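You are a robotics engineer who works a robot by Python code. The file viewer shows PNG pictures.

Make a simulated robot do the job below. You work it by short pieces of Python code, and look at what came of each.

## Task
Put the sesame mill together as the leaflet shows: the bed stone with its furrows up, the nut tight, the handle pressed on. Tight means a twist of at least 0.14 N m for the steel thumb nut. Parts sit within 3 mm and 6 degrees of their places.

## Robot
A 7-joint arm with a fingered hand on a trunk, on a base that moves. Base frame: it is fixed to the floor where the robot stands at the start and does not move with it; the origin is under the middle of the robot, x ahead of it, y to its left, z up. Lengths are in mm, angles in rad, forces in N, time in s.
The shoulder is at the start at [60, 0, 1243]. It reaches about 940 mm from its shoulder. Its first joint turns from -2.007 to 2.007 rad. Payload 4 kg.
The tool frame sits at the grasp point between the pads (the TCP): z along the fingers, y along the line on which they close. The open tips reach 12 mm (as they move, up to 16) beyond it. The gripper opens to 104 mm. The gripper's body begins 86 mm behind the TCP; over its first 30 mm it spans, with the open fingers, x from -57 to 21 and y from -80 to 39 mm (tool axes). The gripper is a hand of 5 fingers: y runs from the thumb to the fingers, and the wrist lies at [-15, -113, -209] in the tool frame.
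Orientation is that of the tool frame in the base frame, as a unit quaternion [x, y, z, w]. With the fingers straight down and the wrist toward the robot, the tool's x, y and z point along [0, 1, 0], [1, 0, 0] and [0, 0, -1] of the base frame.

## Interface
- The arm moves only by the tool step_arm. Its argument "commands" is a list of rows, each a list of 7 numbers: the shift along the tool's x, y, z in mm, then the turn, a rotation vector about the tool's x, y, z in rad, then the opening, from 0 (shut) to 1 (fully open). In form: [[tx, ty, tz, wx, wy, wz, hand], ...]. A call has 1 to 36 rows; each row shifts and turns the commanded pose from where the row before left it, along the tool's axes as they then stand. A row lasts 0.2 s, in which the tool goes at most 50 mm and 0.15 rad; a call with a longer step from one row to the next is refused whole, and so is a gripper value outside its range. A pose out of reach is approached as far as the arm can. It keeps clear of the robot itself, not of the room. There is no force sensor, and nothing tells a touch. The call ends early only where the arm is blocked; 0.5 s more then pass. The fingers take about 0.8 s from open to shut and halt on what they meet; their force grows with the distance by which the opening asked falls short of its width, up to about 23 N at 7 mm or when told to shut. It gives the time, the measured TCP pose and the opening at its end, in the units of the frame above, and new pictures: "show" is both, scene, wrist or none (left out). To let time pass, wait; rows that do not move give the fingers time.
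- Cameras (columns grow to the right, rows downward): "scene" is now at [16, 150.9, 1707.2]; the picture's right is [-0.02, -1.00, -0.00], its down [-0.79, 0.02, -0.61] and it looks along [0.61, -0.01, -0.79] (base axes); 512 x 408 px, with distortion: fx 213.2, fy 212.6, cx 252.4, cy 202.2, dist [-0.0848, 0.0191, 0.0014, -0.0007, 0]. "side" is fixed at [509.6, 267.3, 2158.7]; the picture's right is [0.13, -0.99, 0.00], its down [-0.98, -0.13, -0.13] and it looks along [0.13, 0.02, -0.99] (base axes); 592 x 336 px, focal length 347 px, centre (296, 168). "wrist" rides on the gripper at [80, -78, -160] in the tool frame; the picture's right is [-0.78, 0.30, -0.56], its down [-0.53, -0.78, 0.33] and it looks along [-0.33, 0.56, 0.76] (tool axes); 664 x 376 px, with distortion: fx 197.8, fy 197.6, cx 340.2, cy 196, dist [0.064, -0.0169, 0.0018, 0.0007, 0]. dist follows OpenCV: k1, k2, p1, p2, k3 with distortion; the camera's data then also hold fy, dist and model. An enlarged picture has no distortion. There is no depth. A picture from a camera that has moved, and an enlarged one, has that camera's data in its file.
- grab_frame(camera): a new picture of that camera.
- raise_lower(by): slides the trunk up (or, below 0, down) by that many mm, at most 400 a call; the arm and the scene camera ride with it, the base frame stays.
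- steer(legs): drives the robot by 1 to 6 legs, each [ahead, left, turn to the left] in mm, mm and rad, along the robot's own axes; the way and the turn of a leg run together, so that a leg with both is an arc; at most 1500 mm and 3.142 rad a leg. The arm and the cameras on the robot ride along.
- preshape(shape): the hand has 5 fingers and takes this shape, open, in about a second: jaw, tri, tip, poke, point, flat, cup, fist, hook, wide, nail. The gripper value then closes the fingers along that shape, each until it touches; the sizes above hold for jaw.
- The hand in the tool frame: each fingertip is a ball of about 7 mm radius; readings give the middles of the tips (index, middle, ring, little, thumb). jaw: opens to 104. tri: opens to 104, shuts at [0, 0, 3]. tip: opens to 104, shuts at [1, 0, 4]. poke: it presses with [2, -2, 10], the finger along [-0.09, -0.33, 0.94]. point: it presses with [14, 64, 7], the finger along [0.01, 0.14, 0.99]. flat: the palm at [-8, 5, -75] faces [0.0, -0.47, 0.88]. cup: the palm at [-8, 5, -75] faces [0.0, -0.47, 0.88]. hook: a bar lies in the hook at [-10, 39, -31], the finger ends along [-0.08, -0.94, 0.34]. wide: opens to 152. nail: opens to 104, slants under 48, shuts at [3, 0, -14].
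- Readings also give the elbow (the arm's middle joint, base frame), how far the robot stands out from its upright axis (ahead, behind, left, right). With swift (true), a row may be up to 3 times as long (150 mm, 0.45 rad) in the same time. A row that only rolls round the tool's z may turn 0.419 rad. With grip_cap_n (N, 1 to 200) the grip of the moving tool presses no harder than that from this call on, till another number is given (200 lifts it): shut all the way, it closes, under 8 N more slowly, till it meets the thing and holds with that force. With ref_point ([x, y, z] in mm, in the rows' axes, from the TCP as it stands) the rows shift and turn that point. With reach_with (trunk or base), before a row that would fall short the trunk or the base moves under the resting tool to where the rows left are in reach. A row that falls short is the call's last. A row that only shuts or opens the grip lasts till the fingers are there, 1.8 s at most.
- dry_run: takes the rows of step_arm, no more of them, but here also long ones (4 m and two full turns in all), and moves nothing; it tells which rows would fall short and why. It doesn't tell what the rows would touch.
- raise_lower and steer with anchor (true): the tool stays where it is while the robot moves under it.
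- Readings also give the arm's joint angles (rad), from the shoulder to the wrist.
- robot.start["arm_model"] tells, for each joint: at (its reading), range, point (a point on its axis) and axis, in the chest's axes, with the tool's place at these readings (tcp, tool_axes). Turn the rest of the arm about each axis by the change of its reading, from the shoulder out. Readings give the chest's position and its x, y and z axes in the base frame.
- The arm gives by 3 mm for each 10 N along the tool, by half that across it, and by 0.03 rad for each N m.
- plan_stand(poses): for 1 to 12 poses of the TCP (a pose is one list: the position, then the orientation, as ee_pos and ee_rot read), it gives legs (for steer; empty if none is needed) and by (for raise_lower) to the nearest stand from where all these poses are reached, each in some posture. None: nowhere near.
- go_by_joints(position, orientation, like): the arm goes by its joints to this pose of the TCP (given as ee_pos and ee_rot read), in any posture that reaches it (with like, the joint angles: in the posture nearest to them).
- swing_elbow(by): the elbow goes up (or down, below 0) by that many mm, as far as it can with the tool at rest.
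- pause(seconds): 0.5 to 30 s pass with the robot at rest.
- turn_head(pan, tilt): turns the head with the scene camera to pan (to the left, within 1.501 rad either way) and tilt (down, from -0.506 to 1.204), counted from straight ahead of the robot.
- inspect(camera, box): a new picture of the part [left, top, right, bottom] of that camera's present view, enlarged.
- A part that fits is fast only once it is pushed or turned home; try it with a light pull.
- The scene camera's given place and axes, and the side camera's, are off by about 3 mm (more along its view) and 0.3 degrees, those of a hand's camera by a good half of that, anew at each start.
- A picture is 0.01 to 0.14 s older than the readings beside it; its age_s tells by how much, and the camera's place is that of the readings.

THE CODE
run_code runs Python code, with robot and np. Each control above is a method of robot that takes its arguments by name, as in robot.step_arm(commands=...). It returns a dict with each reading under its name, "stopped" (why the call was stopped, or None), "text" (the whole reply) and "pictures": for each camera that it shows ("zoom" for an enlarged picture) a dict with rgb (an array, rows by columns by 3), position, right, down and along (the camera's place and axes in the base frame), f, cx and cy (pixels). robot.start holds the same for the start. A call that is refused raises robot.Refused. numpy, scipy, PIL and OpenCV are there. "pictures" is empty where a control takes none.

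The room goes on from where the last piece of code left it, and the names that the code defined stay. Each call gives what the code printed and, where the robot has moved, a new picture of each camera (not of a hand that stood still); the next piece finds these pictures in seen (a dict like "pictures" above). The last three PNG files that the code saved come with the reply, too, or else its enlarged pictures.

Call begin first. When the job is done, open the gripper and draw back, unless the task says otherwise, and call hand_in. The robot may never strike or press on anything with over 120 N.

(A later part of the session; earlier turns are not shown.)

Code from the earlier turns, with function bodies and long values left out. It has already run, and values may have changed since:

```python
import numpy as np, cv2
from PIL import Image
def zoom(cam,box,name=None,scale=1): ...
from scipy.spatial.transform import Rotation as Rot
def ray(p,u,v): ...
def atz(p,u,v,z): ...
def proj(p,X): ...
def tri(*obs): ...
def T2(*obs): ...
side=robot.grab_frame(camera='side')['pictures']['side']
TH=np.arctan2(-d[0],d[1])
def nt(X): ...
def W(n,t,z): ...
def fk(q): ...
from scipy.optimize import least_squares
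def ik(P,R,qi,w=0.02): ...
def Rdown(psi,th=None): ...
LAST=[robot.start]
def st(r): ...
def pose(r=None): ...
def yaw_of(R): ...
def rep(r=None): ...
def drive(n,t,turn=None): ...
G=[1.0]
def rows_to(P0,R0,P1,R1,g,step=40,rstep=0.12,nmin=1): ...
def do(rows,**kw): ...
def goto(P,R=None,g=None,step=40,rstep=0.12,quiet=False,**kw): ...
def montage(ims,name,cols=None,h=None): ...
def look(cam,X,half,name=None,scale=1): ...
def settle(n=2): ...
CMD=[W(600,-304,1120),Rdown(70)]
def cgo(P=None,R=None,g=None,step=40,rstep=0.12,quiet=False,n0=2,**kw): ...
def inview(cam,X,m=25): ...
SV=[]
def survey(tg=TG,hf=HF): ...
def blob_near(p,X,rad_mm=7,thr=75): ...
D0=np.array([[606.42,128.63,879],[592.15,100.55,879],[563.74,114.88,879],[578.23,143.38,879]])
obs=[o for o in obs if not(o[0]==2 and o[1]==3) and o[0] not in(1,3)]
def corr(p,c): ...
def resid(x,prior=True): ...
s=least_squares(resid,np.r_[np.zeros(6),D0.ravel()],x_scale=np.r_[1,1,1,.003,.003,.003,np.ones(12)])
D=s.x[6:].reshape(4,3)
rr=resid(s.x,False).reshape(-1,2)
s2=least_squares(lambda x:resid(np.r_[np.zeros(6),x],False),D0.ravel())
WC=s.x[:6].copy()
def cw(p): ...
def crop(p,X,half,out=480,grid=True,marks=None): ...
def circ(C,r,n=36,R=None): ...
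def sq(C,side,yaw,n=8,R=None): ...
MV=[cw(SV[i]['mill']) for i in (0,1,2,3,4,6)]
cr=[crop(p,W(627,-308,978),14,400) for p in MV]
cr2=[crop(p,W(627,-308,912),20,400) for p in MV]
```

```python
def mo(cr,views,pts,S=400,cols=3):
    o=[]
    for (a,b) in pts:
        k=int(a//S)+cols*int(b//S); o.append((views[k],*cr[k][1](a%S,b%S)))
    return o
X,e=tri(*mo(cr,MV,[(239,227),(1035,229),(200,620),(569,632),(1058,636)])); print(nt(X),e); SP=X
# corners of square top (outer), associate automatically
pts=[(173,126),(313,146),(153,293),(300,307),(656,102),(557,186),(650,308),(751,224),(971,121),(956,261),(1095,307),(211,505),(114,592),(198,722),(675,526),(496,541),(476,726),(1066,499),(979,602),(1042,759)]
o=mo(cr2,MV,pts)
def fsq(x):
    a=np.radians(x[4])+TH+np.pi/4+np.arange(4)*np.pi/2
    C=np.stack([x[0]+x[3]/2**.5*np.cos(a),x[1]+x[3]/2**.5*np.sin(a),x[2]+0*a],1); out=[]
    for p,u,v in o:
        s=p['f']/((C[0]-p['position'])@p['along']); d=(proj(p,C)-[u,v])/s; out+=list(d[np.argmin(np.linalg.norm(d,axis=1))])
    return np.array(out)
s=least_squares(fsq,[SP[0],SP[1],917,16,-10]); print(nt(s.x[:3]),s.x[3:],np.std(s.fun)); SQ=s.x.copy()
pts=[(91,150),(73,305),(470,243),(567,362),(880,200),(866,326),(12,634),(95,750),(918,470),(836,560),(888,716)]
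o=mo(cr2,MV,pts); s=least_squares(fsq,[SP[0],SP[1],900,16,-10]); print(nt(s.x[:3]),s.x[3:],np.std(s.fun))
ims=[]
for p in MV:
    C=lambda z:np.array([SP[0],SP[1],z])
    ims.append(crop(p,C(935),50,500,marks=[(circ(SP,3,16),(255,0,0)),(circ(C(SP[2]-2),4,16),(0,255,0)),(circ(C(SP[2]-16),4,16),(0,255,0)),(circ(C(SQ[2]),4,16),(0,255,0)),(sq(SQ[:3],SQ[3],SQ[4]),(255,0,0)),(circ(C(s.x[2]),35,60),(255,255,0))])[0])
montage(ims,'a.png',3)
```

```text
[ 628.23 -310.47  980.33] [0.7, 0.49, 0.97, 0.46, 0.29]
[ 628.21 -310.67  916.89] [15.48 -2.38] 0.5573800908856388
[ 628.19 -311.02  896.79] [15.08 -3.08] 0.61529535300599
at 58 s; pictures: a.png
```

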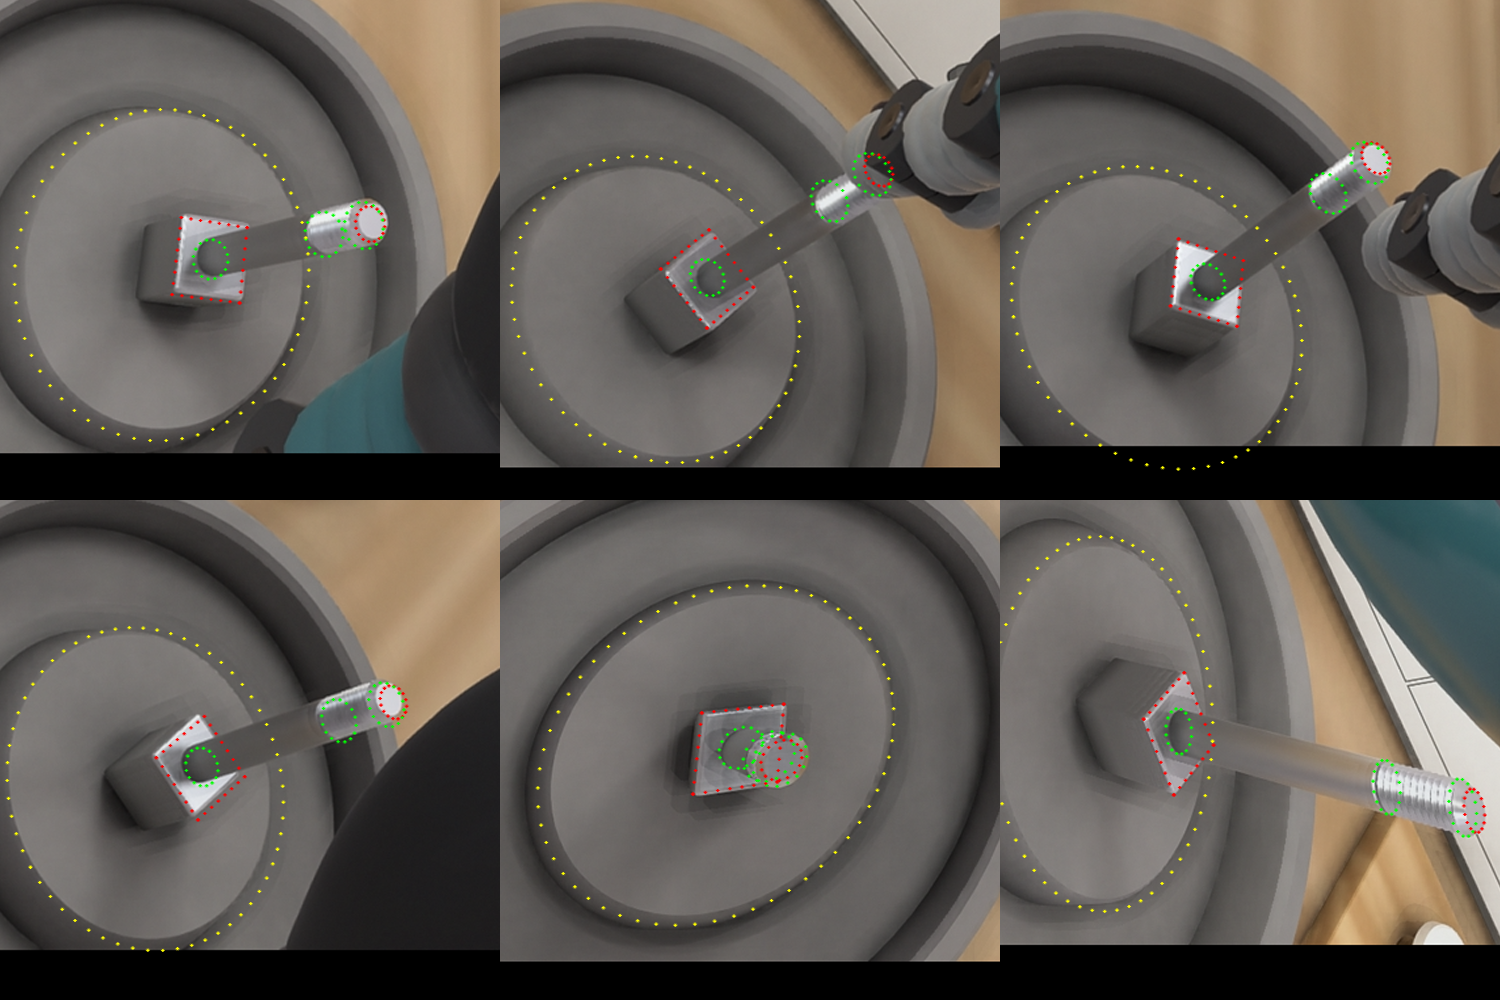

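```python
for uv in [(250,155),(267,150),(284,144),(244,137),(261,132),(278,126)]: print('egg',nt(atz(side,*uv,900)))
print('bell',nt(atz(side,188,156,880)))
cgo(W(570,-160,1140),Rdown(90))
print(LAST[0]['joint angles'],LAST[0]['elbow'])
def drive2(n,t,turn=None):
    """drive, and carry the tracked command along"""
    x0,y0,h0=LAST[0]['robot x, y, heading']
    r=drive(n,t,turn); x1,y1,h1=r['robot x, y, heading']
    Rz=Rot.from_rotvec([0,0,h1-h0]).as_matrix()
    CMD[0]=Rz@(CMD[0]-[x0,y0,0])+[x1,y1,0]; CMD[1]=Rz@CMD[1]
    P,R=pose(); print('tcp',nt(P),'err',nt(P-CMD[0]))
    return r
drive2(150,130); drive2(230,230)
st(robot.turn_head(pan=-0.2,tilt=0.95)); print(LAST[0]['text'])
```

```text
egg [833.16 103.63 900.  ]
egg [830.5   38.72 900.  ]
egg [831.37 -27.65 900.  ]
egg [904.57 103.71 900.  ]
egg [902.02  38.34 900.  ]
egg [903.07 -28.49 900.  ]
bell [909.08 324.83 880.  ]
t 62.4 tcp [ 569.31 -159.11 1136.8 ] err [-0.69  0.89 -3.2 ] roterr mrad [ 0.  2. -1.] w 102.6 
[0.627, 0.398, 0.604, 1.934, 0.517, 0.984, -1.946] [417.5, -135.7, 1568.5]
robot at [149.1  141.05   0.  ] 0.005161152763775989 None
tcp [ 576.44  201.43 1137.3 ] err [  1.22 -13.28  -2.7 ]
robot at [224.68 222.95   0.  ] -0.0008388472362240162 None
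tcp [ 657.36  290.5  1138.1 ] err [ 6.12 -3.54 -1.9 ]
t: 67.7
ee_pos: [460.6, 551.3, 1138.4]
ee_rot: [-0.23, 0.973, 0.0, 0.001]
width: 102.6
shape: tri
fingertips: [[7.7, 53.8, 3.6], [-7.7, 59.5, 4.5], [-24.0, -7.5, -55.7], [-35.5, -8.7, -62.5], [-0.5, -60.3, 1.8]]
joint angles: [0.628, 0.398, 0.604, 1.932, 0.517, 0.986, -1.946]
elbow: [289.5, 307.7, 1567.5]
trunk travel left (down, up): [-823.0, 167.0]
robot x, y, heading: [102.8, 299.7, 0.458]
stands out: [497.0, 276.0, 276.0, 276.0]
chest position: [106.7, 303.5, 1243.7]
chest axes: [[0.8972, 0.4416, -0.0011], [-0.4416, 0.8972, -0.0004], [0.0009, 0.0008, 1.0]]
head pan, tilt: [-0.202, 0.948]
at 68 s; pictures: scene, wrist, side
```

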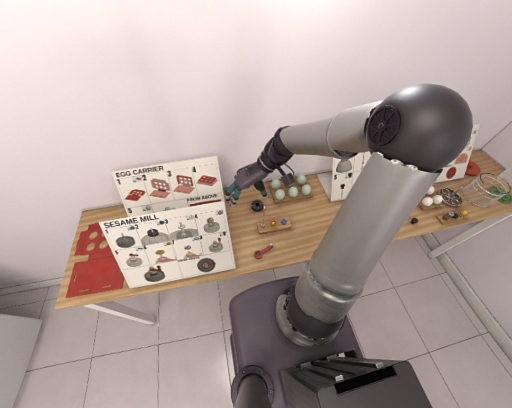

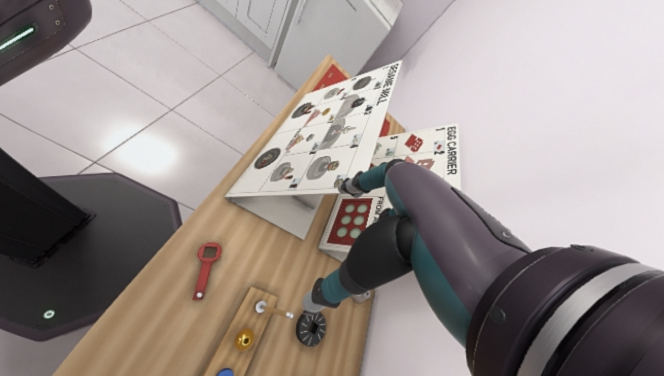

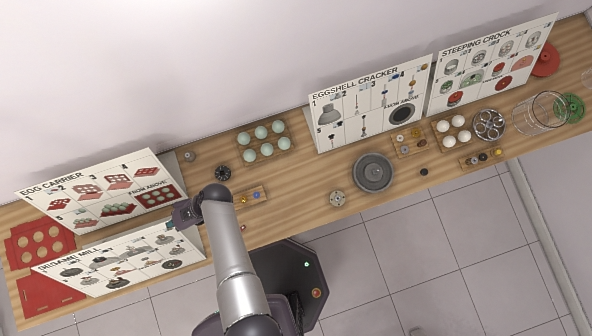

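```python
MS=[(pose(d['r']),d['full']) for d in SV]
def camR(p):
    Rc=np.stack([p['right'],p['down'],p['along']],1); u,_,vt=np.linalg.svd(Rc); return u@vt
def upd_mount():
    global MT,MR
    MR=Rot.from_matrix([R.T@camR(p) for (P,R),p in MS]).mean().as_matrix()
    MT=np.mean([R.T@(p['position']-P) for (P,R),p in MS],0)
upd_mount(); print(MT,MR)
def tool_of(p):
    R=camR(p)@MR.T; return np.array(p['position'])-R@MT,R
def cpose():
    p=robot.grab_frame(camera='wrist')['pictures']['wrist']
    MS.append((pose(),{k:v for k,v in p.items() if k!='rgb'}))
    return tool_of(p)
def sync():
    P,R=cpose(); CMD[0]=P; CMD[1]=R
def dry(P,R):
    rows=rows_to(CMD[0],CMD[1],np.array(P),R,G[0],150,0.4); print(robot.dry_run(commands=rows)['text'])
sync()
SV2=[]
def survey2(tg,store):
    d={'r':{k:v for k,v in LAST[0].items() if k not in('pictures','text')}}
    cpose()
    for k,(X,h) in tg.items():
        if inview('wrist',X): d[k]=look('wrist',X,h)
    store.append(d); return d
tg=dict(bed=(W(808,220,865),42),crank=(W(585,240,860),60),rod=(W(687,220,1000),60))
cgo(W(700,160,1130),Rdown(100)); survey2(tg,SV2)
dry(W(808,220,1000),Rdown(105))
dry(W(808,220,865),Rdown(105))
```

```text
[  79.66  -78.34 -159.69] [[-0.78 -0.53 -0.33]
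 [ 0.3  -0.78  0.56]
 [-0.56  0.33  0.76]]
t 69.2 tcp [ 700.91  162.13 1129.6 ] err [ 0.91  2.13 -0.4 ] roterr mrad [-2.  2. -1.] w 102.6 
every row is in reach
fingertips at the last pose, as now bent (base frame): [[586.0, 590.0, 997.0], [595.0, 605.0, 997.0], [651.0, 566.0, 1056.0], [660.0, 573.0, 1063.0], [667.0, 510.0, 999.0]]
every row is in reach
fingertips at the last pose, as now bent (base frame): [[587.0, 591.0, 862.0], [595.0, 605.0, 862.0], [652.0, 566.0, 921.0], [660.0, 573.0, 928.0], [668.0, 510.0, 864.0]]
at 69 s; pictures: scene, wrist, side, 173_zoom.png, 176_zoom.png, 179_zoom.png
```

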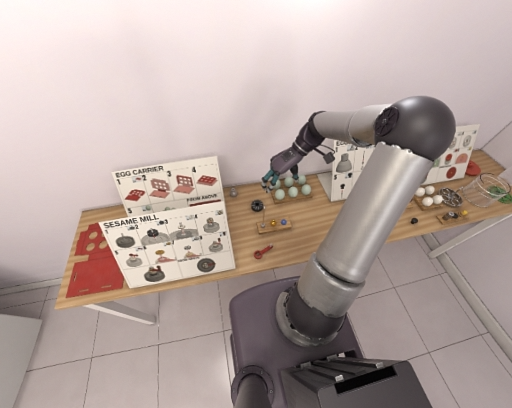

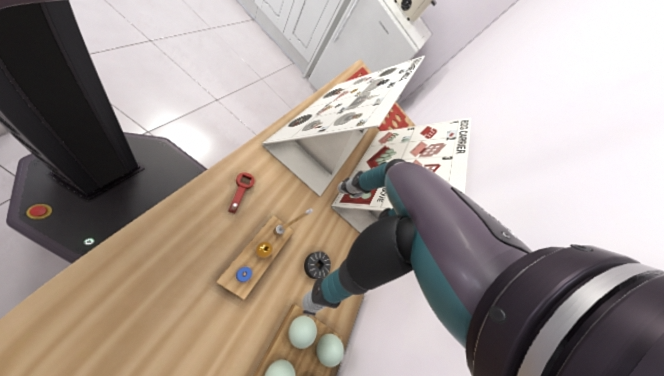

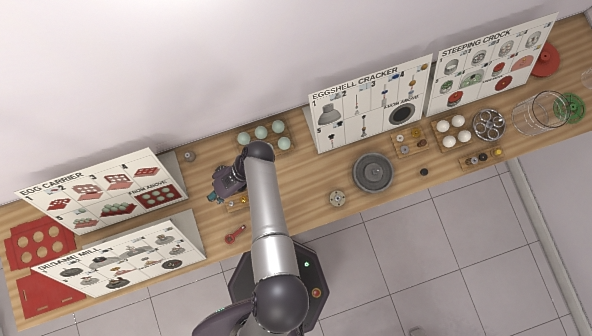

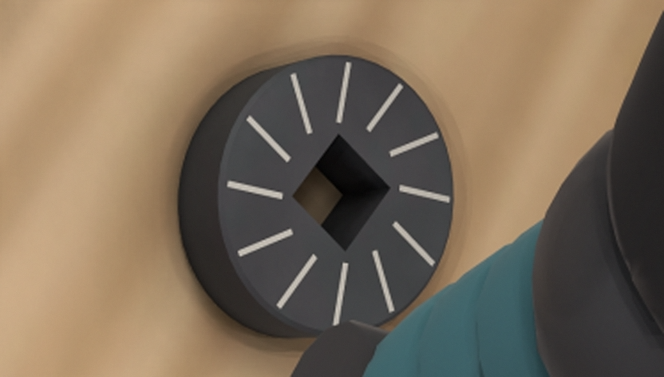

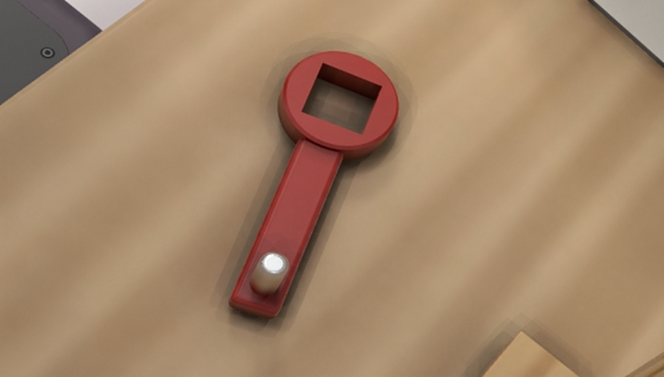

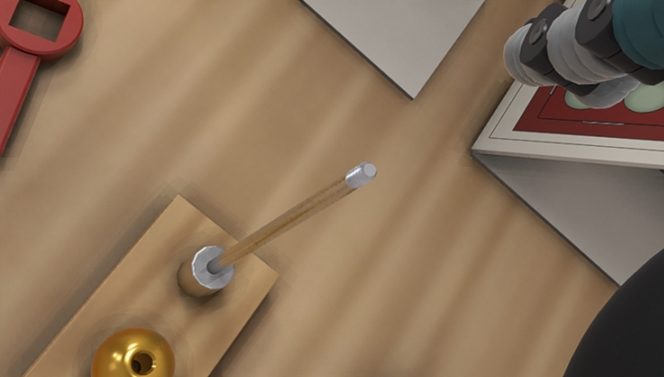

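```python
cgo(W(808,220,1130),Rdown(110)); 
tg=dict(bed=(W(808,220,865),40))
cgo(W(808,220,1020),Rdown(110),g=0.85); survey2(tg,SV2)
cgo(W(808,220,930),Rdown(110)); survey2(tg,SV2)
print(LAST[0]['fingertips'],LAST[0]['joint angles'],LAST[0]['elbow'])
BV=[cw(d['bed']) for d in SV2]
crb=[crop(p,W(808,220,870),36,500) for p in BV]; montage([c[0] for c in crb],'a.png',3)
```

```text
t 70.9 tcp [ 807.83  220.07 1128.4 ] err [-0.17  0.07 -1.6 ] roterr mrad [-2. -2. -4.] w 102.6 
t 72.2 tcp [ 810.92  218.43 1020.5 ] err [ 2.92 -1.57  0.5 ] roterr mrad [-2. -2. -7.] w 88.1 
t 73.3 tcp [810.25 218.87 931.2 ] err [ 2.25 -1.13  1.2 ] roterr mrad [-2.  0. -4.] w 87.5 
[[9.1, 51.1, 4.3], [-8.3, 50.2, 4.0], [-24.0, -7.5, -55.7], [-36.4, -7.9, -61.9], [0.1, -51.8, 2.8]] [0.421, 1.225, 0.447, 1.134, 0.138, 1.169, -2.176] [488.5, 343.9, 1361.7]
at 73 s; pictures: scene, wrist, side, a.png
```

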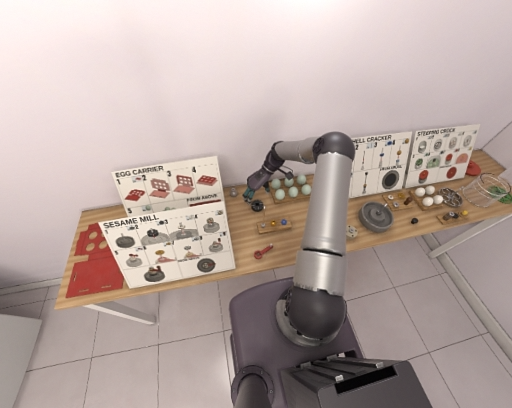

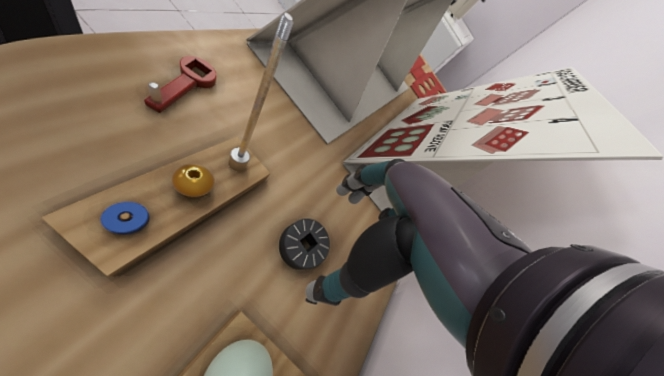

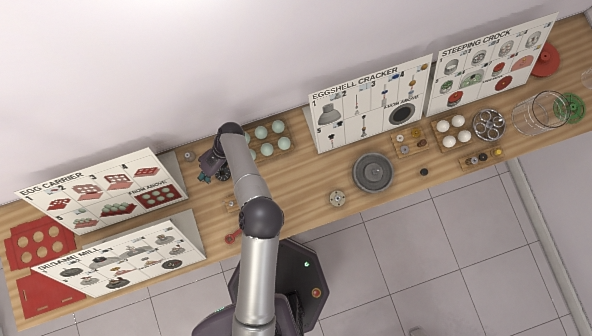

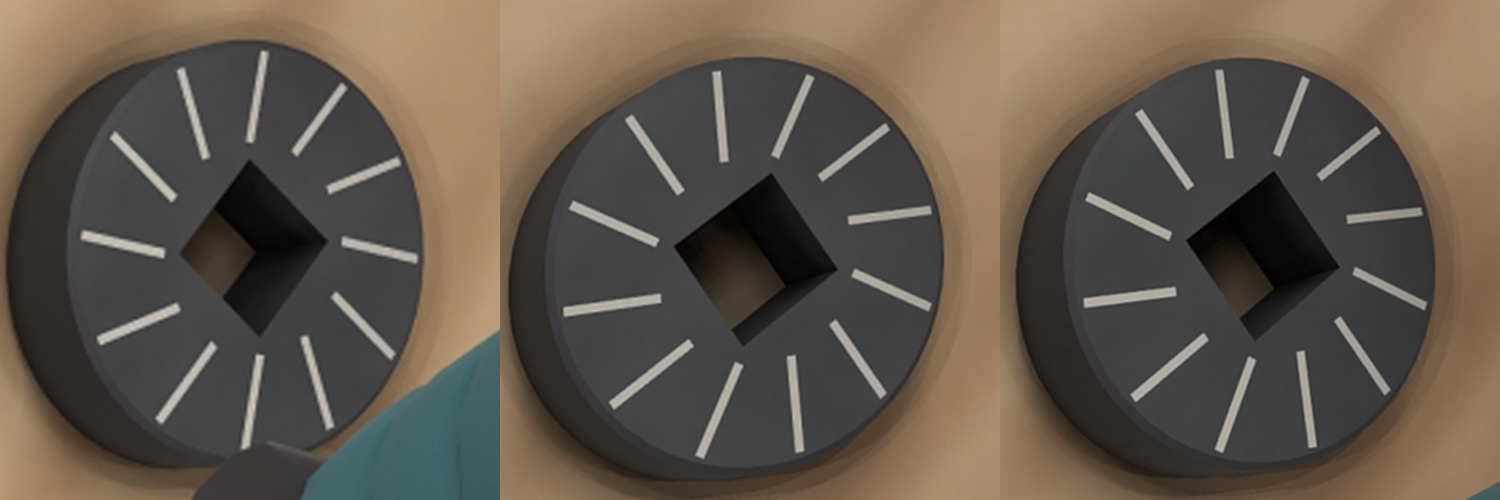

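```python
o=mo(crb,BV,[(249,159),(328,241),(260,337),(179,254),(771,173),(837,269),(741,347),(673,246),(1274,171),(1340,267),(1254,341),(1186,240)],500,3)
s=least_squares(fsq,[*W(808,220,870),17,10]); BS=s.x.copy(); print(nt(BS[:3]),BS[3:],np.std(s.fun))
def furrows(p,C,R=np.eye(3),rmax=27):
    g=p['rgb'].astype(float); m=((g.min(2)>135)&(g.max(2)-g.min(2)<40)).astype(np.uint8)
    n,lab,stt,cen=cv2.connectedComponentsWithStats(m); s=p['f']/((C-p['position'])@p['along']); out=[]
    for i in range(1,n):
        a=stt[i,4]/s**2
        if 7<a<22:
            o_,d=ray(p,*cen[i]); X=o_+d*((C-o_)@R[:,2])/(d@R[:,2]); L=R.T@(X-C)
            if 15<np.hypot(*L[:2])<25: out.append((cen[i],L,a))
    return out
for p in BV[1:]:
    f=furrows(p,BS[:3]); L=np.array([a[1] for a in f]); c=L.mean(0); print(len(f),nt(c),np.hypot(*(L-c)[:,:2].T),np.sort((np.degrees(np.arctan2((L-c)[:,1],(L-c)[:,0])-TH)-BS[4])%30),[round(a[2],1) for a in f])
ims=[crop(p,BS[:3],36,500,marks=[(circ(BS[:3],27,60),(255,0,0)),(circ(BS[:3]-[0,0,20],28,60),(0,255,0)),(sq(BS[:3],BS[3],BS[4]),(255,0,0)),(sq(BS[:3]-[0,0,20],BS[3],BS[4]),(0,255,0))])[0] for p in BV]
montage(ims,'a.png',3)
```

```text
[809.87 221.41 867.85] [17.41 -7.59] 0.5726519722084713
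12 [-0.03 -0.8  -0.  ] [21.07 21.13 21.17 21.08 21.18 21.06 21.12 21.23 21.14 21.23 21.26 21.26] [ 9.72  9.77  9.85  9.89  9.94 10.03 10.07 10.12 10.16 10.2  10.21 10.25] [np.float64(14.5), np.float64(13.6), np.float64(16.0), np.float64(13.1), np.float64(17.0), np.float64(12.8), np.float64(13.6), np.float64(17.6), np.float64(14.8), np.float64(18.1), np.float64(15.7), np.float64(17.2)]
12 [0.46 0.72 0.  ] [21.25 21.26 21.25 21.18 21.3  20.74 21.22 21.26 21.26 21.37 21.41 21.39] [ 9.58  9.63  9.72  9.8   9.98 10.01 10.18 10.27 10.31 10.32 10.35 10.4 ] [np.float64(13.1), np.float64(11.8), np.float64(15.0), np.float64(11.0), np.float64(16.0), np.float64(9.3), np.float64(11.1), np.float64(16.5), np.float64(12.6), np.float64(17.3), np.float64(14.4), np.float64(16.1)]
at 73 s; pictures: a.png
```

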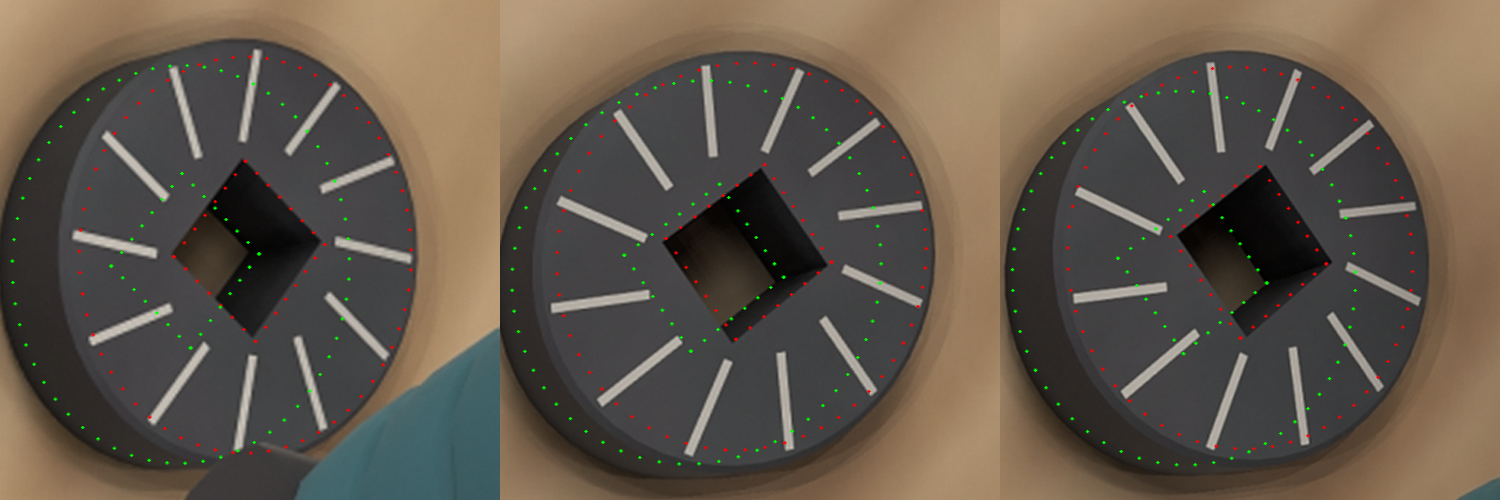

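```python
def quietpng(): Image.new('RGB',(8,8)).save('z.png')
def servo(P,R=None,it=3,tol=0.5,verbose=True):
    """bring the measured (camera-derived) pose to P,R"""
    R=CMD[1] if R is None else R
    for k in range(it):
        Pm,Rm=cpose(); dP=P-Pm; dR=R@Rm.T; a=np.linalg.norm(Rot.from_matrix(dR).as_rotvec())
        if np.linalg.norm(dP)<tol and a<0.004: break
        cgo(CMD[0]+dP,dR@CMD[1],quiet=True,n0=3)
    Pm,Rm=cpose()
    if verbose: print('at',nt(Pm),'left',nt(P-Pm),'rot',(1000*nt(Rot.from_matrix(R@Rm.T).as_rotvec())).round(0),'ee',nt(pose()[0]),'w',LAST[0]['width'])
p=BV[2]; f=furrows(p,BS[:3]); c=np.mean([a[1] for a in f],0)+BS[:3]; BC=atz(p,*proj(p,c),871.3); print(nt(BC))
servo(np.array([BC[0],BC[1],895]),Rdown(110),it=2)
p=cw(look('wrist',BC,40)); f=furrows(p,BC); print(len(f),nt(np.mean([a[1] for a in f],0)))
cgo(CMD[0]-[0,0,26.5],step=14)
Pm,Rm=cpose(); print(nt(Pm))
a=look('wrist',Pm,60); b=look('scene',Pm,80)
montage([a['rgb'],b['rgb']],'a.png',2,450)
```

```text
[809.57 220.56 871.3 ]
at [809.26 218.19 895.33] left [ 0.31  2.37 -0.33] rot [-3.  9. -3.] ee [809.89 219.28 895.9 ] w 87.5
8 [-5.53 -7.32  0.  ]
t 76.2 tcp [807.46 221.14 868.3 ] err [1.8  0.03 0.51] roterr mrad [ 1. -4. -0.] w 87.5 
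[806.38 220.03 868.86]
at 76 s; pictures: scene, wrist, side, a.png
```

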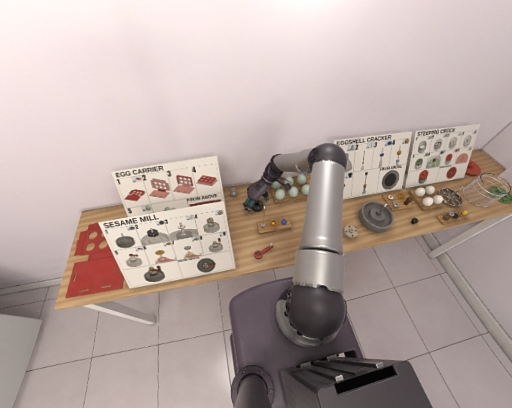

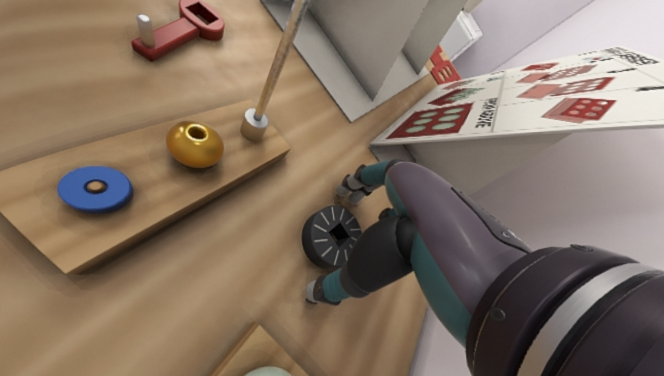

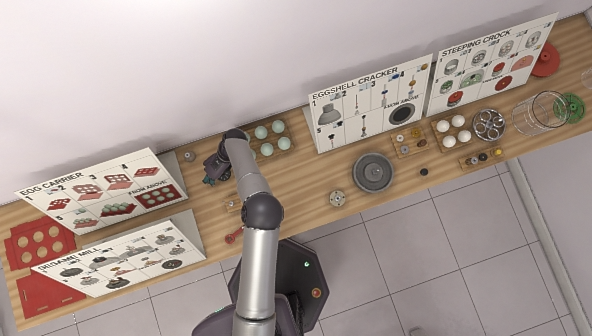

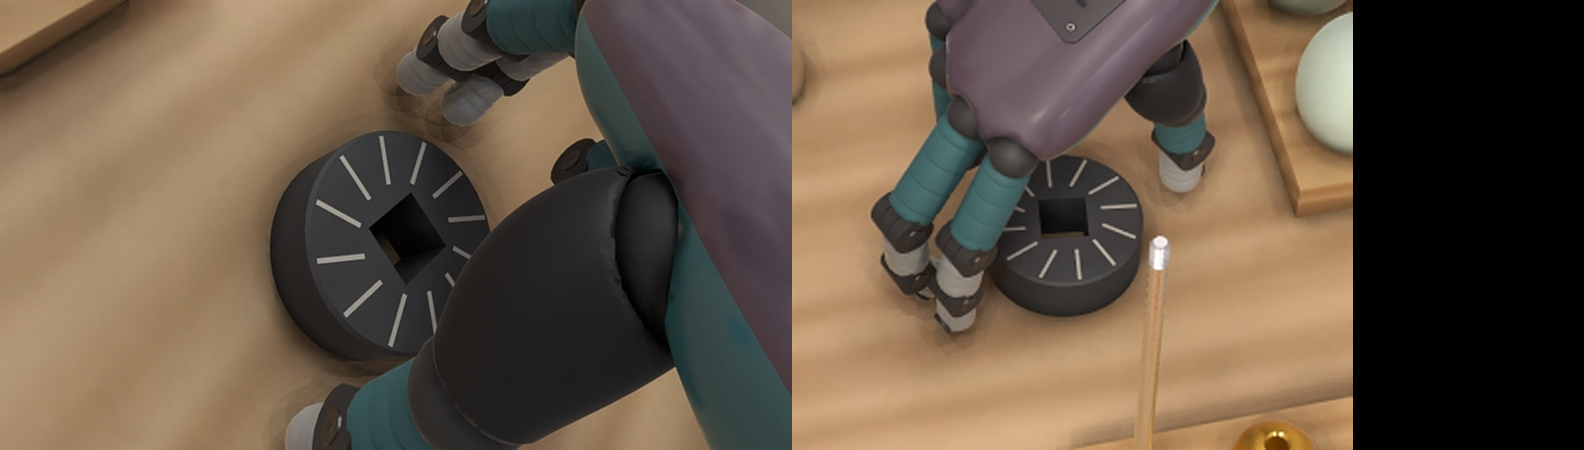

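```python
def toolcam(p):
    """the wrist picture with its (calibrated) camera expressed in the tool frame"""
    q=dict(p); q['position']=MT.copy(); q['right'],q['down'],q['along']=MR.T
    return corr(q,WC)
RF=21.0
FL=np.diag([1.,-1,-1])   # part frame (z up) in the tool frame when held upright
def stone_pnp(p,C0,R0,free_tilt=True,verbose=True):
    """p camera in some frame; C0,R0 first guess of the top centre and axes (x = square's normal)"""
    f=furrows(p,C0,R0); f=[a for a in f]
    amed=np.median([a[2] for a in f]); 
    idx=[int(round((np.degrees(np.arctan2(a[1][1],a[1][0]))-10)/30)) for a in f]
    L=np.array([[RF*np.cos(np.radians(10+30*i)),RF*np.sin(np.radians(10+30*i)),0] for i in idx]); uv=np.array([a[0] for a in f])
    s_=p['f']/((C0-p['position'])@p['along'])
    def res(x):
        R=R0@Rot.from_rotvec(x[3:]).as_matrix()
        return np.r_[((proj(p,x[:3]+L@R.T)-uv)/s_).ravel(),x[3:5]*(0.5 if free_tilt else 100)]
    s=least_squares(res,np.r_[C0,0,0,0],loss='cauchy',f_scale=0.1)
    if verbose: print('n',len(f),'res',np.linalg.norm(s.fun[:-2].reshape(-1,2),axis=1))
    return s.x[:3],R0@Rot.from_rotvec(s.x[3:]).as_matrix()
def Rz(deg): return Rot.from_rotvec([0,0,np.radians(deg)]).as_matrix()
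RB=Rz(np.degrees(TH)+BS[4])
for p in BV[1:]:
    C,R=stone_pnp(p,BC,RB); print(nt(C),nt(R[:,2])*1000,np.degrees(np.arctan2(R[1,0],R[0,0])-TH))
Pm,Rm=cpose(); p=look('wrist',Pm,40)
C,R=stone_pnp(cw(p),BC,RB); print(nt(C),nt(R[:,2])*1000,np.degrees(np.arctan2(R[1,0],R[0,0])-TH))
Ct,Rt=stone_pnp(toolcam(p),Rm.T@(C-Pm),Rm.T@R); print('in tool',Ct,Rt[:,2]*1000)
quietpng()
```

```text
n 12 res [0.14 0.06 0.07 0.06 0.06 0.1  0.12 0.1  0.14 0.08 0.08 0.06]
[809.36 219.61 870.93] [  3.56   8.51 999.96] -7.605623420740133
n 12 res [0.1  0.07 0.08 0.08 0.08 0.46 0.18 0.04 0.19 0.11 0.08 0.06]
[809.56 220.48 871.53] [  4.53   8.68 999.95] -7.61216881574025
n 6 res [0.05 0.05 0.04 0.04 0.06 0.06]
[808.99 219.79 873.75] [-12.39   4.39 999.91] -8.181648826961359
n 6 res [0.05 0.05 0.04 0.04 0.06 0.06]
in tool [-2.4  -1.12 -4.88] [   1.31   10.17 -999.95]
at 76 s; pictures: z.png
```

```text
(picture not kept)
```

```python
def rel(dx=0,dy=0,dz=0,**kw): return cgo(CMD[0]+CMD[1]@np.array([dx,dy,dz],float),**kw)
def grip(g,n=1,**kw):
    r=do([[0,0,0,0,0,0,g]]*n,**kw); print('grip',g,'w',r['width'],'tips',r['fingertips'][0],r['fingertips'][1],r['fingertips'][4]); return r
rel(-3,0,0)
grip(0.66,2)
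grip(0.0,3,grip_cap_n=7)
grip(0.0,3,grip_cap_n=20)
Pm,Rm=cpose(); p=look('wrist',Pm,40)
Ct,Rt=stone_pnp(toolcam(p),Ct+[2.5,0,0],Rt); print('in tool',Ct,Rt[:,2]*1000)
cgo(CMD[0]+[0,0,24],step=8)
print(LAST[0]['fingertips'])
Pm,Rm=cpose(); p=look('wrist',Pm,40)
Ct,Rt=stone_pnp(toolcam(p),Ct,Rt); print('in tool',Ct,Rt[:,2]*1000,np.degrees(np.arctan2(Rt[1,0],Rt[0,0])))
a=look('wrist',Pm,50); b=look('scene',Pm,70)
montage([a['rgb'],b['rgb']],'a.png',2,450)
```

```text
t 76.8 tcp [809.83 222.76 869.1 ] err [1.35 0.62 1.3 ] roterr mrad [ 1. -4. -0.] w 87.5 
grip 0.66 w 68.7 tips [9.0, 41.2, 3.6] [-8.4, 41.2, 4.3] [0.1, -41.5, 3.4]
grip 0.0 w 51.3 tips [8.0, 31.9, 3.6] [-8.8, 30.9, 3.9] [-0.1, -36.2, 2.8]
grip 0.0 w 47.5 tips [9.1, 31.2, 3.2] [-8.7, 30.4, 3.7] [0.1, -35.7, 3.1]
n 6 res [0.06 0.09 0.02 0.07 0.2  1.8 ]
in tool [ 1.7  -2.05 -6.73] [  28.22   27.72 -999.22]
t 82.5 tcp [810.23 222.   892.6 ] err [ 1.75 -0.14  0.8 ] roterr mrad [ 1. -4. -0.] w 47.7 
[[9.1, 31.2, 3.2], [-8.7, 30.4, 3.7], [-26.9, -4.2, -65.0], [-36.9, -6.7, -69.5], [0.1, -35.7, 3.1]]
n 6 res [0.05 0.07 0.03 0.05 0.24 1.74]
in tool [ 1.49 -2.12 -6.55] [  28.34   23.33 -999.33] -150.96686282057934
at 82 s; pictures: scene, wrist, side, a.png
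```

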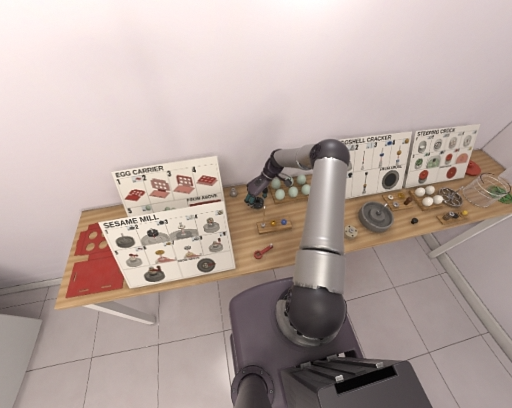

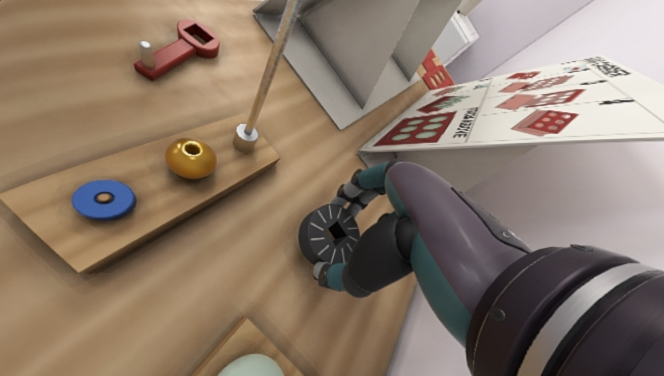

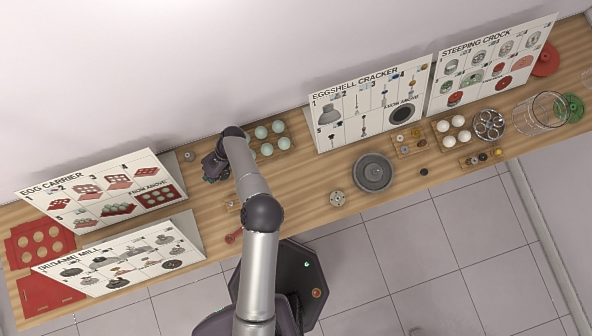

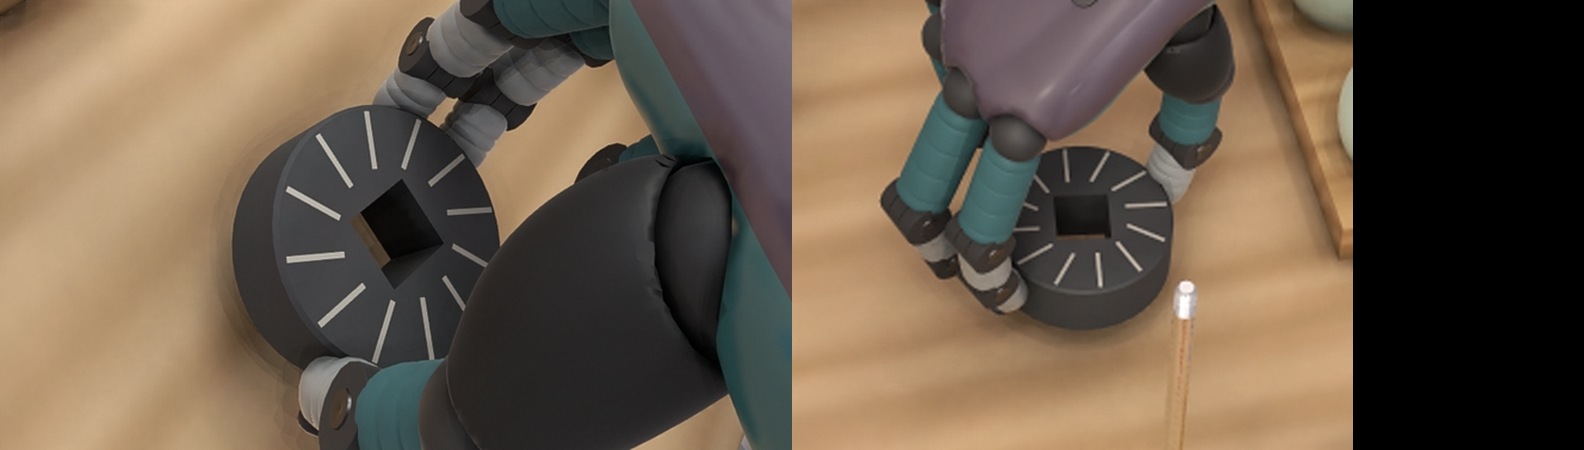

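```python
cgo(W(808,220,1130),step=25)
cgo(W(690,140,1130),Rdown(100),step=30)
drive2(150,130); 
drive2(150,-200)
sync()
st(robot.turn_head(pan=-0.45,tilt=0.95)); print(LAST[0]['width'],LAST[0]['elbow'],LAST[0]['joint angles'])
```

```text
t 85.0 tcp [ 810.47  219.1  1130.8 ] err [ 2.47 -0.9   0.8 ] roterr mrad [ 1. -4. -2.] w 47.7 
t 86.6 tcp [ 690.63  141.78 1129.2 ] err [ 0.63  1.78 -0.8 ] roterr mrad [-3. -4. -1.] w 47.5 
robot at [155.13 131.38   0.  ] -0.005838847236224021 None
tcp [ 616.49   47.46 1130.  ] err [-3.41  1.62  0.  ]
robot at [ 154.52 -205.38    0.  ] 0.00616115276377599 None
tcp [ 614.11 -285.64 1129.1 ] err [-6.16 -0.3  -0.9 ]
47.5 [470.0, -152.3, 1529.6] [0.784, 0.62, 0.51, 1.611, 0.286, 1.306, -2.18]
at 92 s; pictures: scene, wrist, side
```

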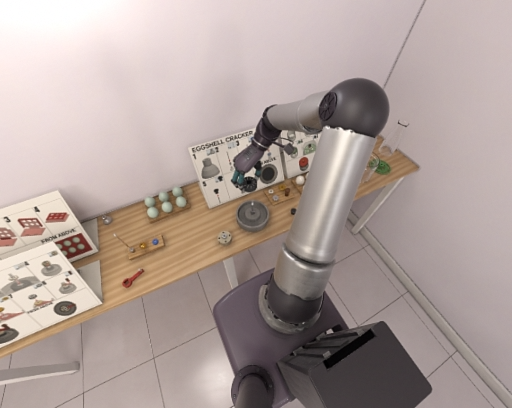

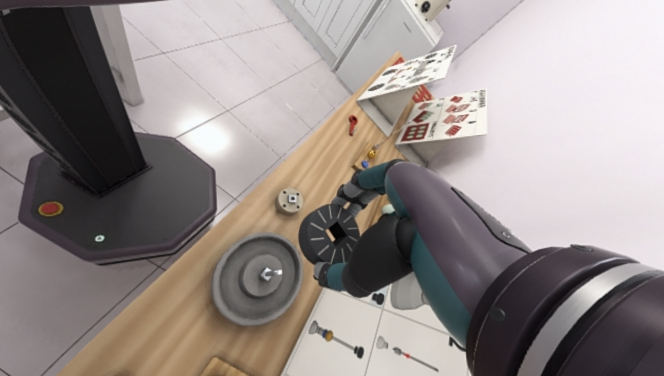

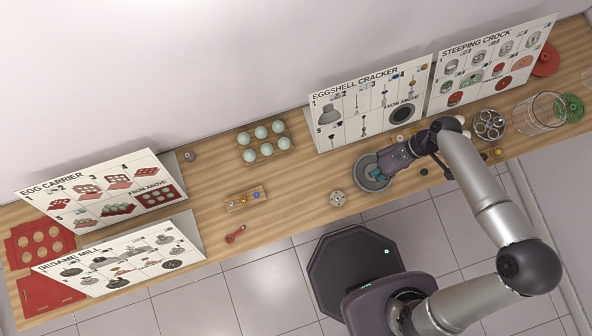

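```python
from scipy.ndimage import map_coordinates, gaussian_filter
def prep(p):
    if '_g' not in p: p['_g']=[gaussian_filter(p['rgb'][:,:,k].astype(float),0.7) for k in range(3)]
    return p['_g']
def find_edges(p,X,Tn,rng,minG=2.0):
    g=prep(p); uv=np.atleast_2d(proj(p,X)); t=np.atleast_2d(proj(p,X+0.05*Tn))-uv; t/=np.linalg.norm(t,axis=1)[:,None]+1e-12; nrm=np.stack([t[:,1],-t[:,0]],1)
    sc=p['f']/((X-p['position'])@p['along']); K=max(2,int(np.ceil(rng*sc.mean()*2))); ss=np.arange(-K-2,K+3)*0.5
    prof=np.zeros((len(X),len(ss),3))
    for o_ in(-1.5,0,1.5):
        q=uv[:,None,:]+nrm[:,None,:]*ss[None,:,None]+t[:,None,:]*o_
        for k in range(3): prof[:,:,k]+=map_coordinates(g[k],[q[...,1],q[...,0]],order=1,mode='nearest')/3
    gr=np.linalg.norm(prof[:,2:]-prof[:,:-2],axis=2)/3**.5; s2=ss[1:-1]
    w=gr*np.exp(-0.5*(s2/(K*0.5*0.8))**2); pk=(gr[:,1:-1]>=gr[:,:-2])&(gr[:,1:-1]>=gr[:,2:])
    i=np.argmax(w[:,1:-1]*pk,1)+1; r_=np.arange(len(X)); a,b,c=gr[r_,i-1],gr[r_,i],gr[r_,i+1]
    off=s2[i]+0.5*np.clip(0.5*(a-c)/(a-2*b+c-1e-9),-1,1)
    H,Wd=p['rgb'].shape[:2]
    ok=(b>minG)&pk[r_,i-1]&(uv[:,0]>4)&(uv[:,0]<Wd-5)&(uv[:,1]>4)&(uv[:,1]<H-5)
    return uv+nrm*off[:,None],nrm,ok,sc
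def edgefit(model,x0,cams,rngs=(2,1,0.5,0.5),prior=None,masks=None,fs=0.12,verbose=True):
    """model(x,k,p)-> X,T for camera k"""
    x=np.array(x0,float)
    for rng in rngs:
        E=[]
        for k,p in enumerate(cams):
            X,Tn=model(x,k,p); e=list(find_edges(p,X,Tn,rng))
            if masks is not None and masks[k] is not None:
                uv=np.clip(np.round(e[0]).astype(int),0,np.array(p['rgb'].shape[1::-1])-1); e[2]=e[2]&~masks[k][uv[:,1],uv[:,0]]
            E.append(e)
        def res(x):
            out=[]
            for k,p in enumerate(cams):
                X,_=model(x,k,p); q,nrm,ok,sc=E[k]
                out.append((((np.atleast_2d(proj(p,X))-q)*nrm).sum(1)/sc)[ok])
            if prior: out.append(np.repeat(prior(x)/5,25))
            return np.concatenate(out)
        s=least_squares(res,x,loss='cauchy',f_scale=max(fs,rng/5),x_scale='jac'); x=s.x
    n=sum(e[2].sum() for e in E); r_=np.abs(s.fun[:n])
    if verbose: print('  edges',n,'inl',(r_<0.25).sum(),'med %.3f'%np.median(r_))
    return x
def C_(C,r,n=60,R=None,a0=0,a1=360):
    a=np.radians(np.linspace(a0,a1,n,endpoint=False)); R=np.eye(3) if R is None else R
    return C+np.stack([r*np.cos(a),r*np.sin(a),0*a],1)@R.T, np.stack([-np.sin(a),np.cos(a),0*a],1)@R.T
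def near_arc(p,C,r,n=30,R=None,span=75,far=False):
    R=np.eye(3) if R is None else R; d=R.T@(p['position']-C); a=np.degrees(np.arctan2(d[1],d[0]))+(180 if far else 0)
    return C_(C,r,n,R,a-span,a+span)
def S_(C,side,R,n=8):
    h=side/2; X=[];Tn=[]
    for k in range(4):
        Rk=R@Rz(90*k)
        for t in np.linspace(-.75,.75,n): X.append(C+Rk@[h,t*h,0]); Tn.append(Rk[:,1])
    return np.array(X),np.array(Tn)
def sil(p,C,r,z0,z1,n=10,R=None):
    R=np.eye(3) if R is None else R; d=R.T@(p['position']-C); a=np.arctan2(d[1],d[0]); b=np.arccos(min(1,r/np.hypot(d[0],d[1])))
    X=[C+R@[r*np.cos(a+s_*b),r*np.sin(a+s_*b),z] for s_ in(-1,1) for z in np.linspace(z0,z1,n)]
    return np.array(X),np.tile(R[:,2],(len(X),1))
def cat(*e): return np.concatenate([a[0] for a in e]),np.concatenate([a[1] for a in e])
def show(p,X,half,pts,out=600,col=(255,0,0)):
    if isinstance(pts,np.ndarray): pts=[(pts,col)]
    return crop(p,X,half,out,marks=pts)[0]
cgo(W(628,-310,1050),Rdown(115),step=20)
MILL=W(628.2,-310.5,0)
pw=cw(look('wrist',MILL+[0,0,900],95)); ps=look('scene',MILL+[0,0,940],130)
Image.fromarray(pw['rgb']).resize((1328,752),Image.LANCZOS).save('a.png'); Image.fromarray(ps['rgb']).resize((1024,816),Image.LANCZOS).save('b.png')
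```

```text
t 93.4 tcp [ 628.72 -311.6  1048.5 ] err [ 0.72 -1.6  -1.5 ] roterr mrad [ 2. -0.  1.] w 47.0
at 93 s; pictures: scene, wrist, side, a.png, b.png
```

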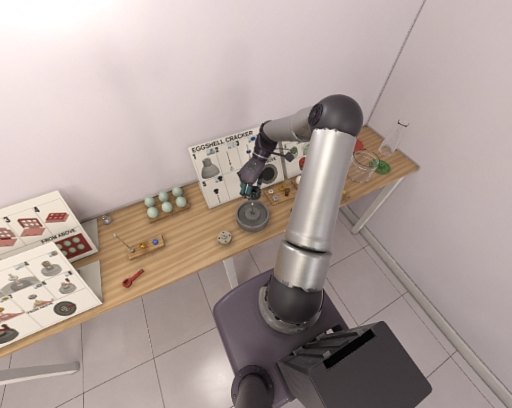

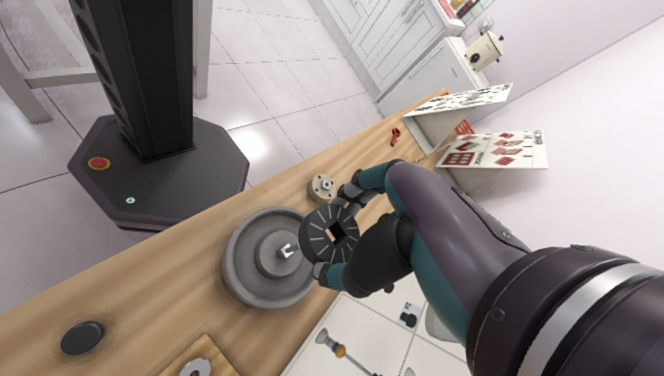

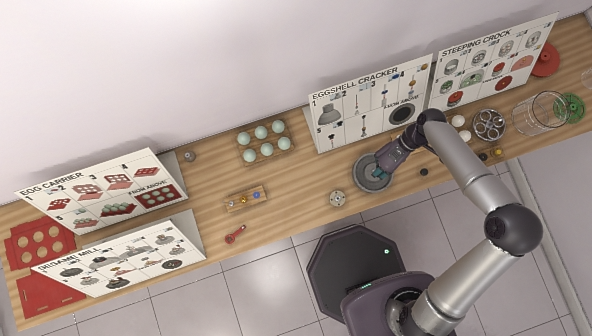

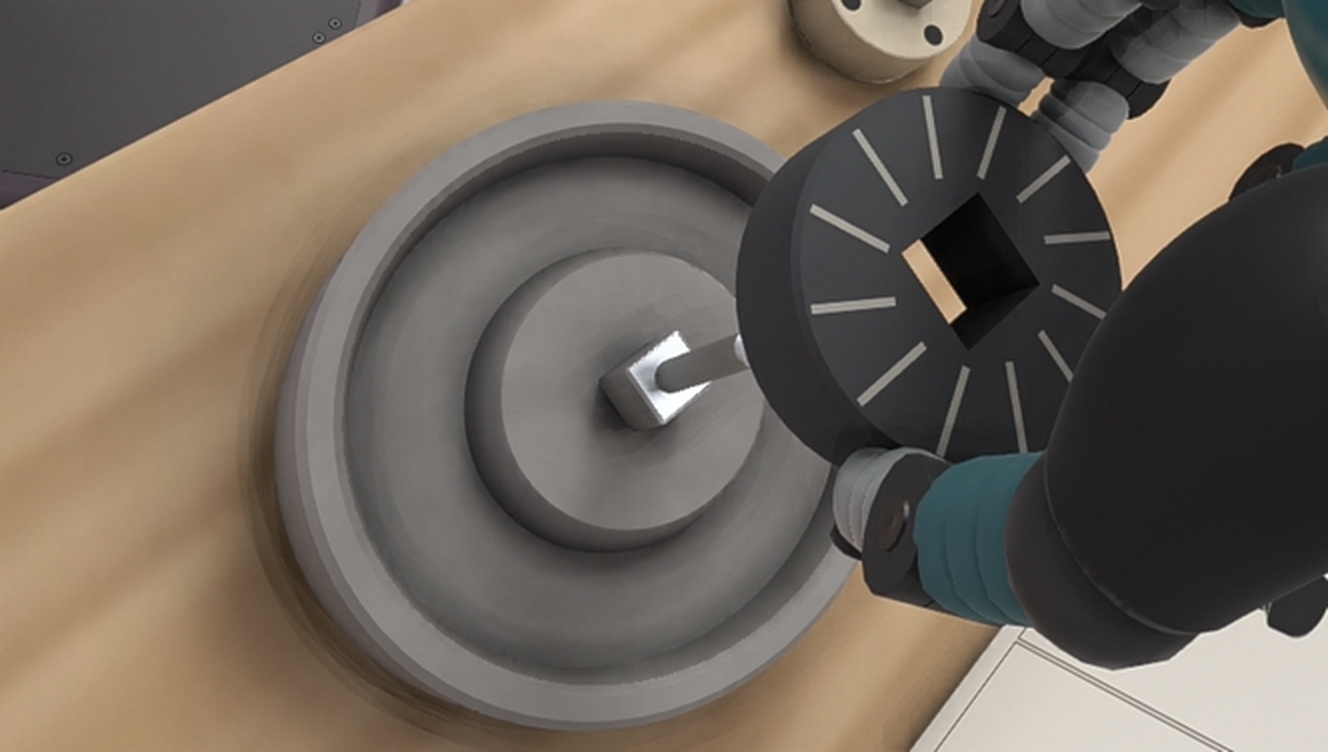

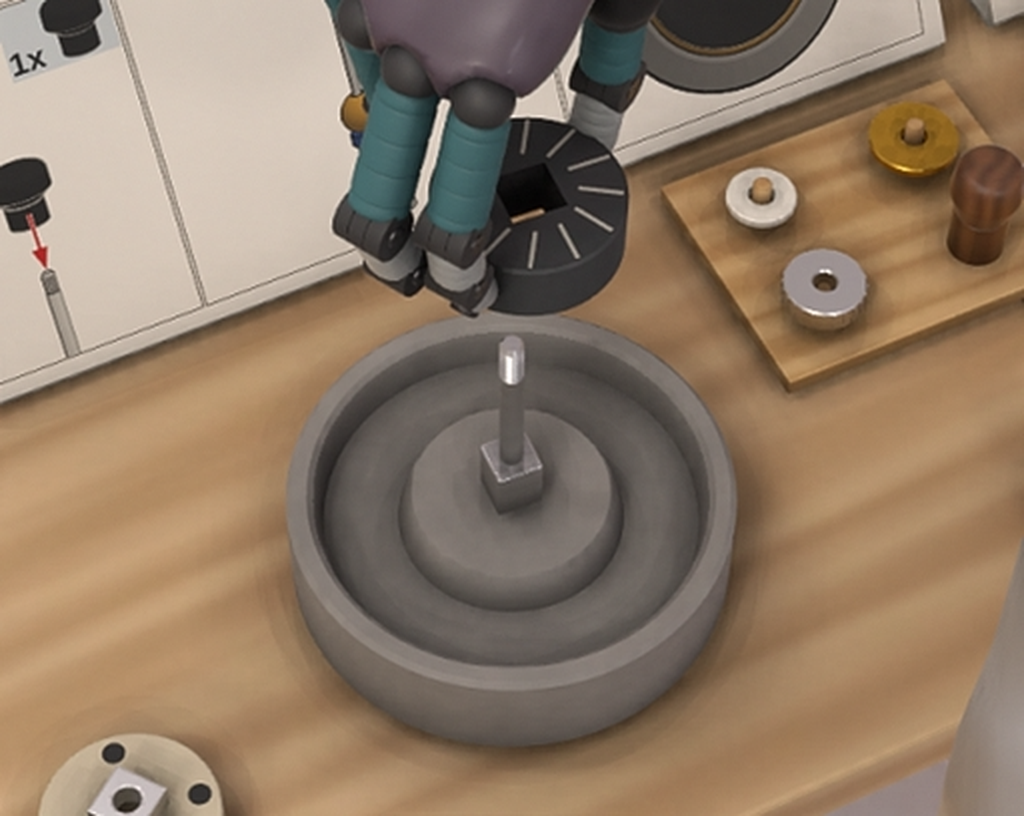

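```python
def rz_from(p,C,uv1,uv2):
    # two picture points on a circle about the vertical through C -> r,z
    def f(x): return [np.hypot(*(atz(p,*uv,x[1])-C)[:2])-x[0] for uv in(uv1,uv2)]
    return least_squares(f,[50,890]).x
h=lambda a,b:((a+.5)/2-.5,(b+.5)/2-.5)
print('inner rim',rz_from(pw,MILL,h(335,440),h(700,143)))
print('outer top',rz_from(pw,MILL,h(309,440),h(700,120)))
print('ped top',rz_from(pw,MILL,h(501,405),h(700,267)))
print('ped foot',rz_from(pw,MILL,h(464,410),h(660,541)))
print('trough',rz_from(pw,MILL,h(440,228),h(700,172)))
cams=MV+[pw]
ims=[show(p,MILL+[0,0,897],85,np.concatenate([C_(MILL+[0,0,z],r)[0] for r,z in [(68,895),(73,895),(32.7,897),(36,880)]]),500) for p in [MV[0],MV[4],pw]]
montage(ims,'a.png',3)
```

```text
inner rim [ 67.39 894.25]
outer top [ 72.69 897.03]
ped top [ 33.73 898.23]
ped foot [ 37.41 878.37]
trough [ 62.24 887.1 ]
at 93 s; pictures: a.png
```

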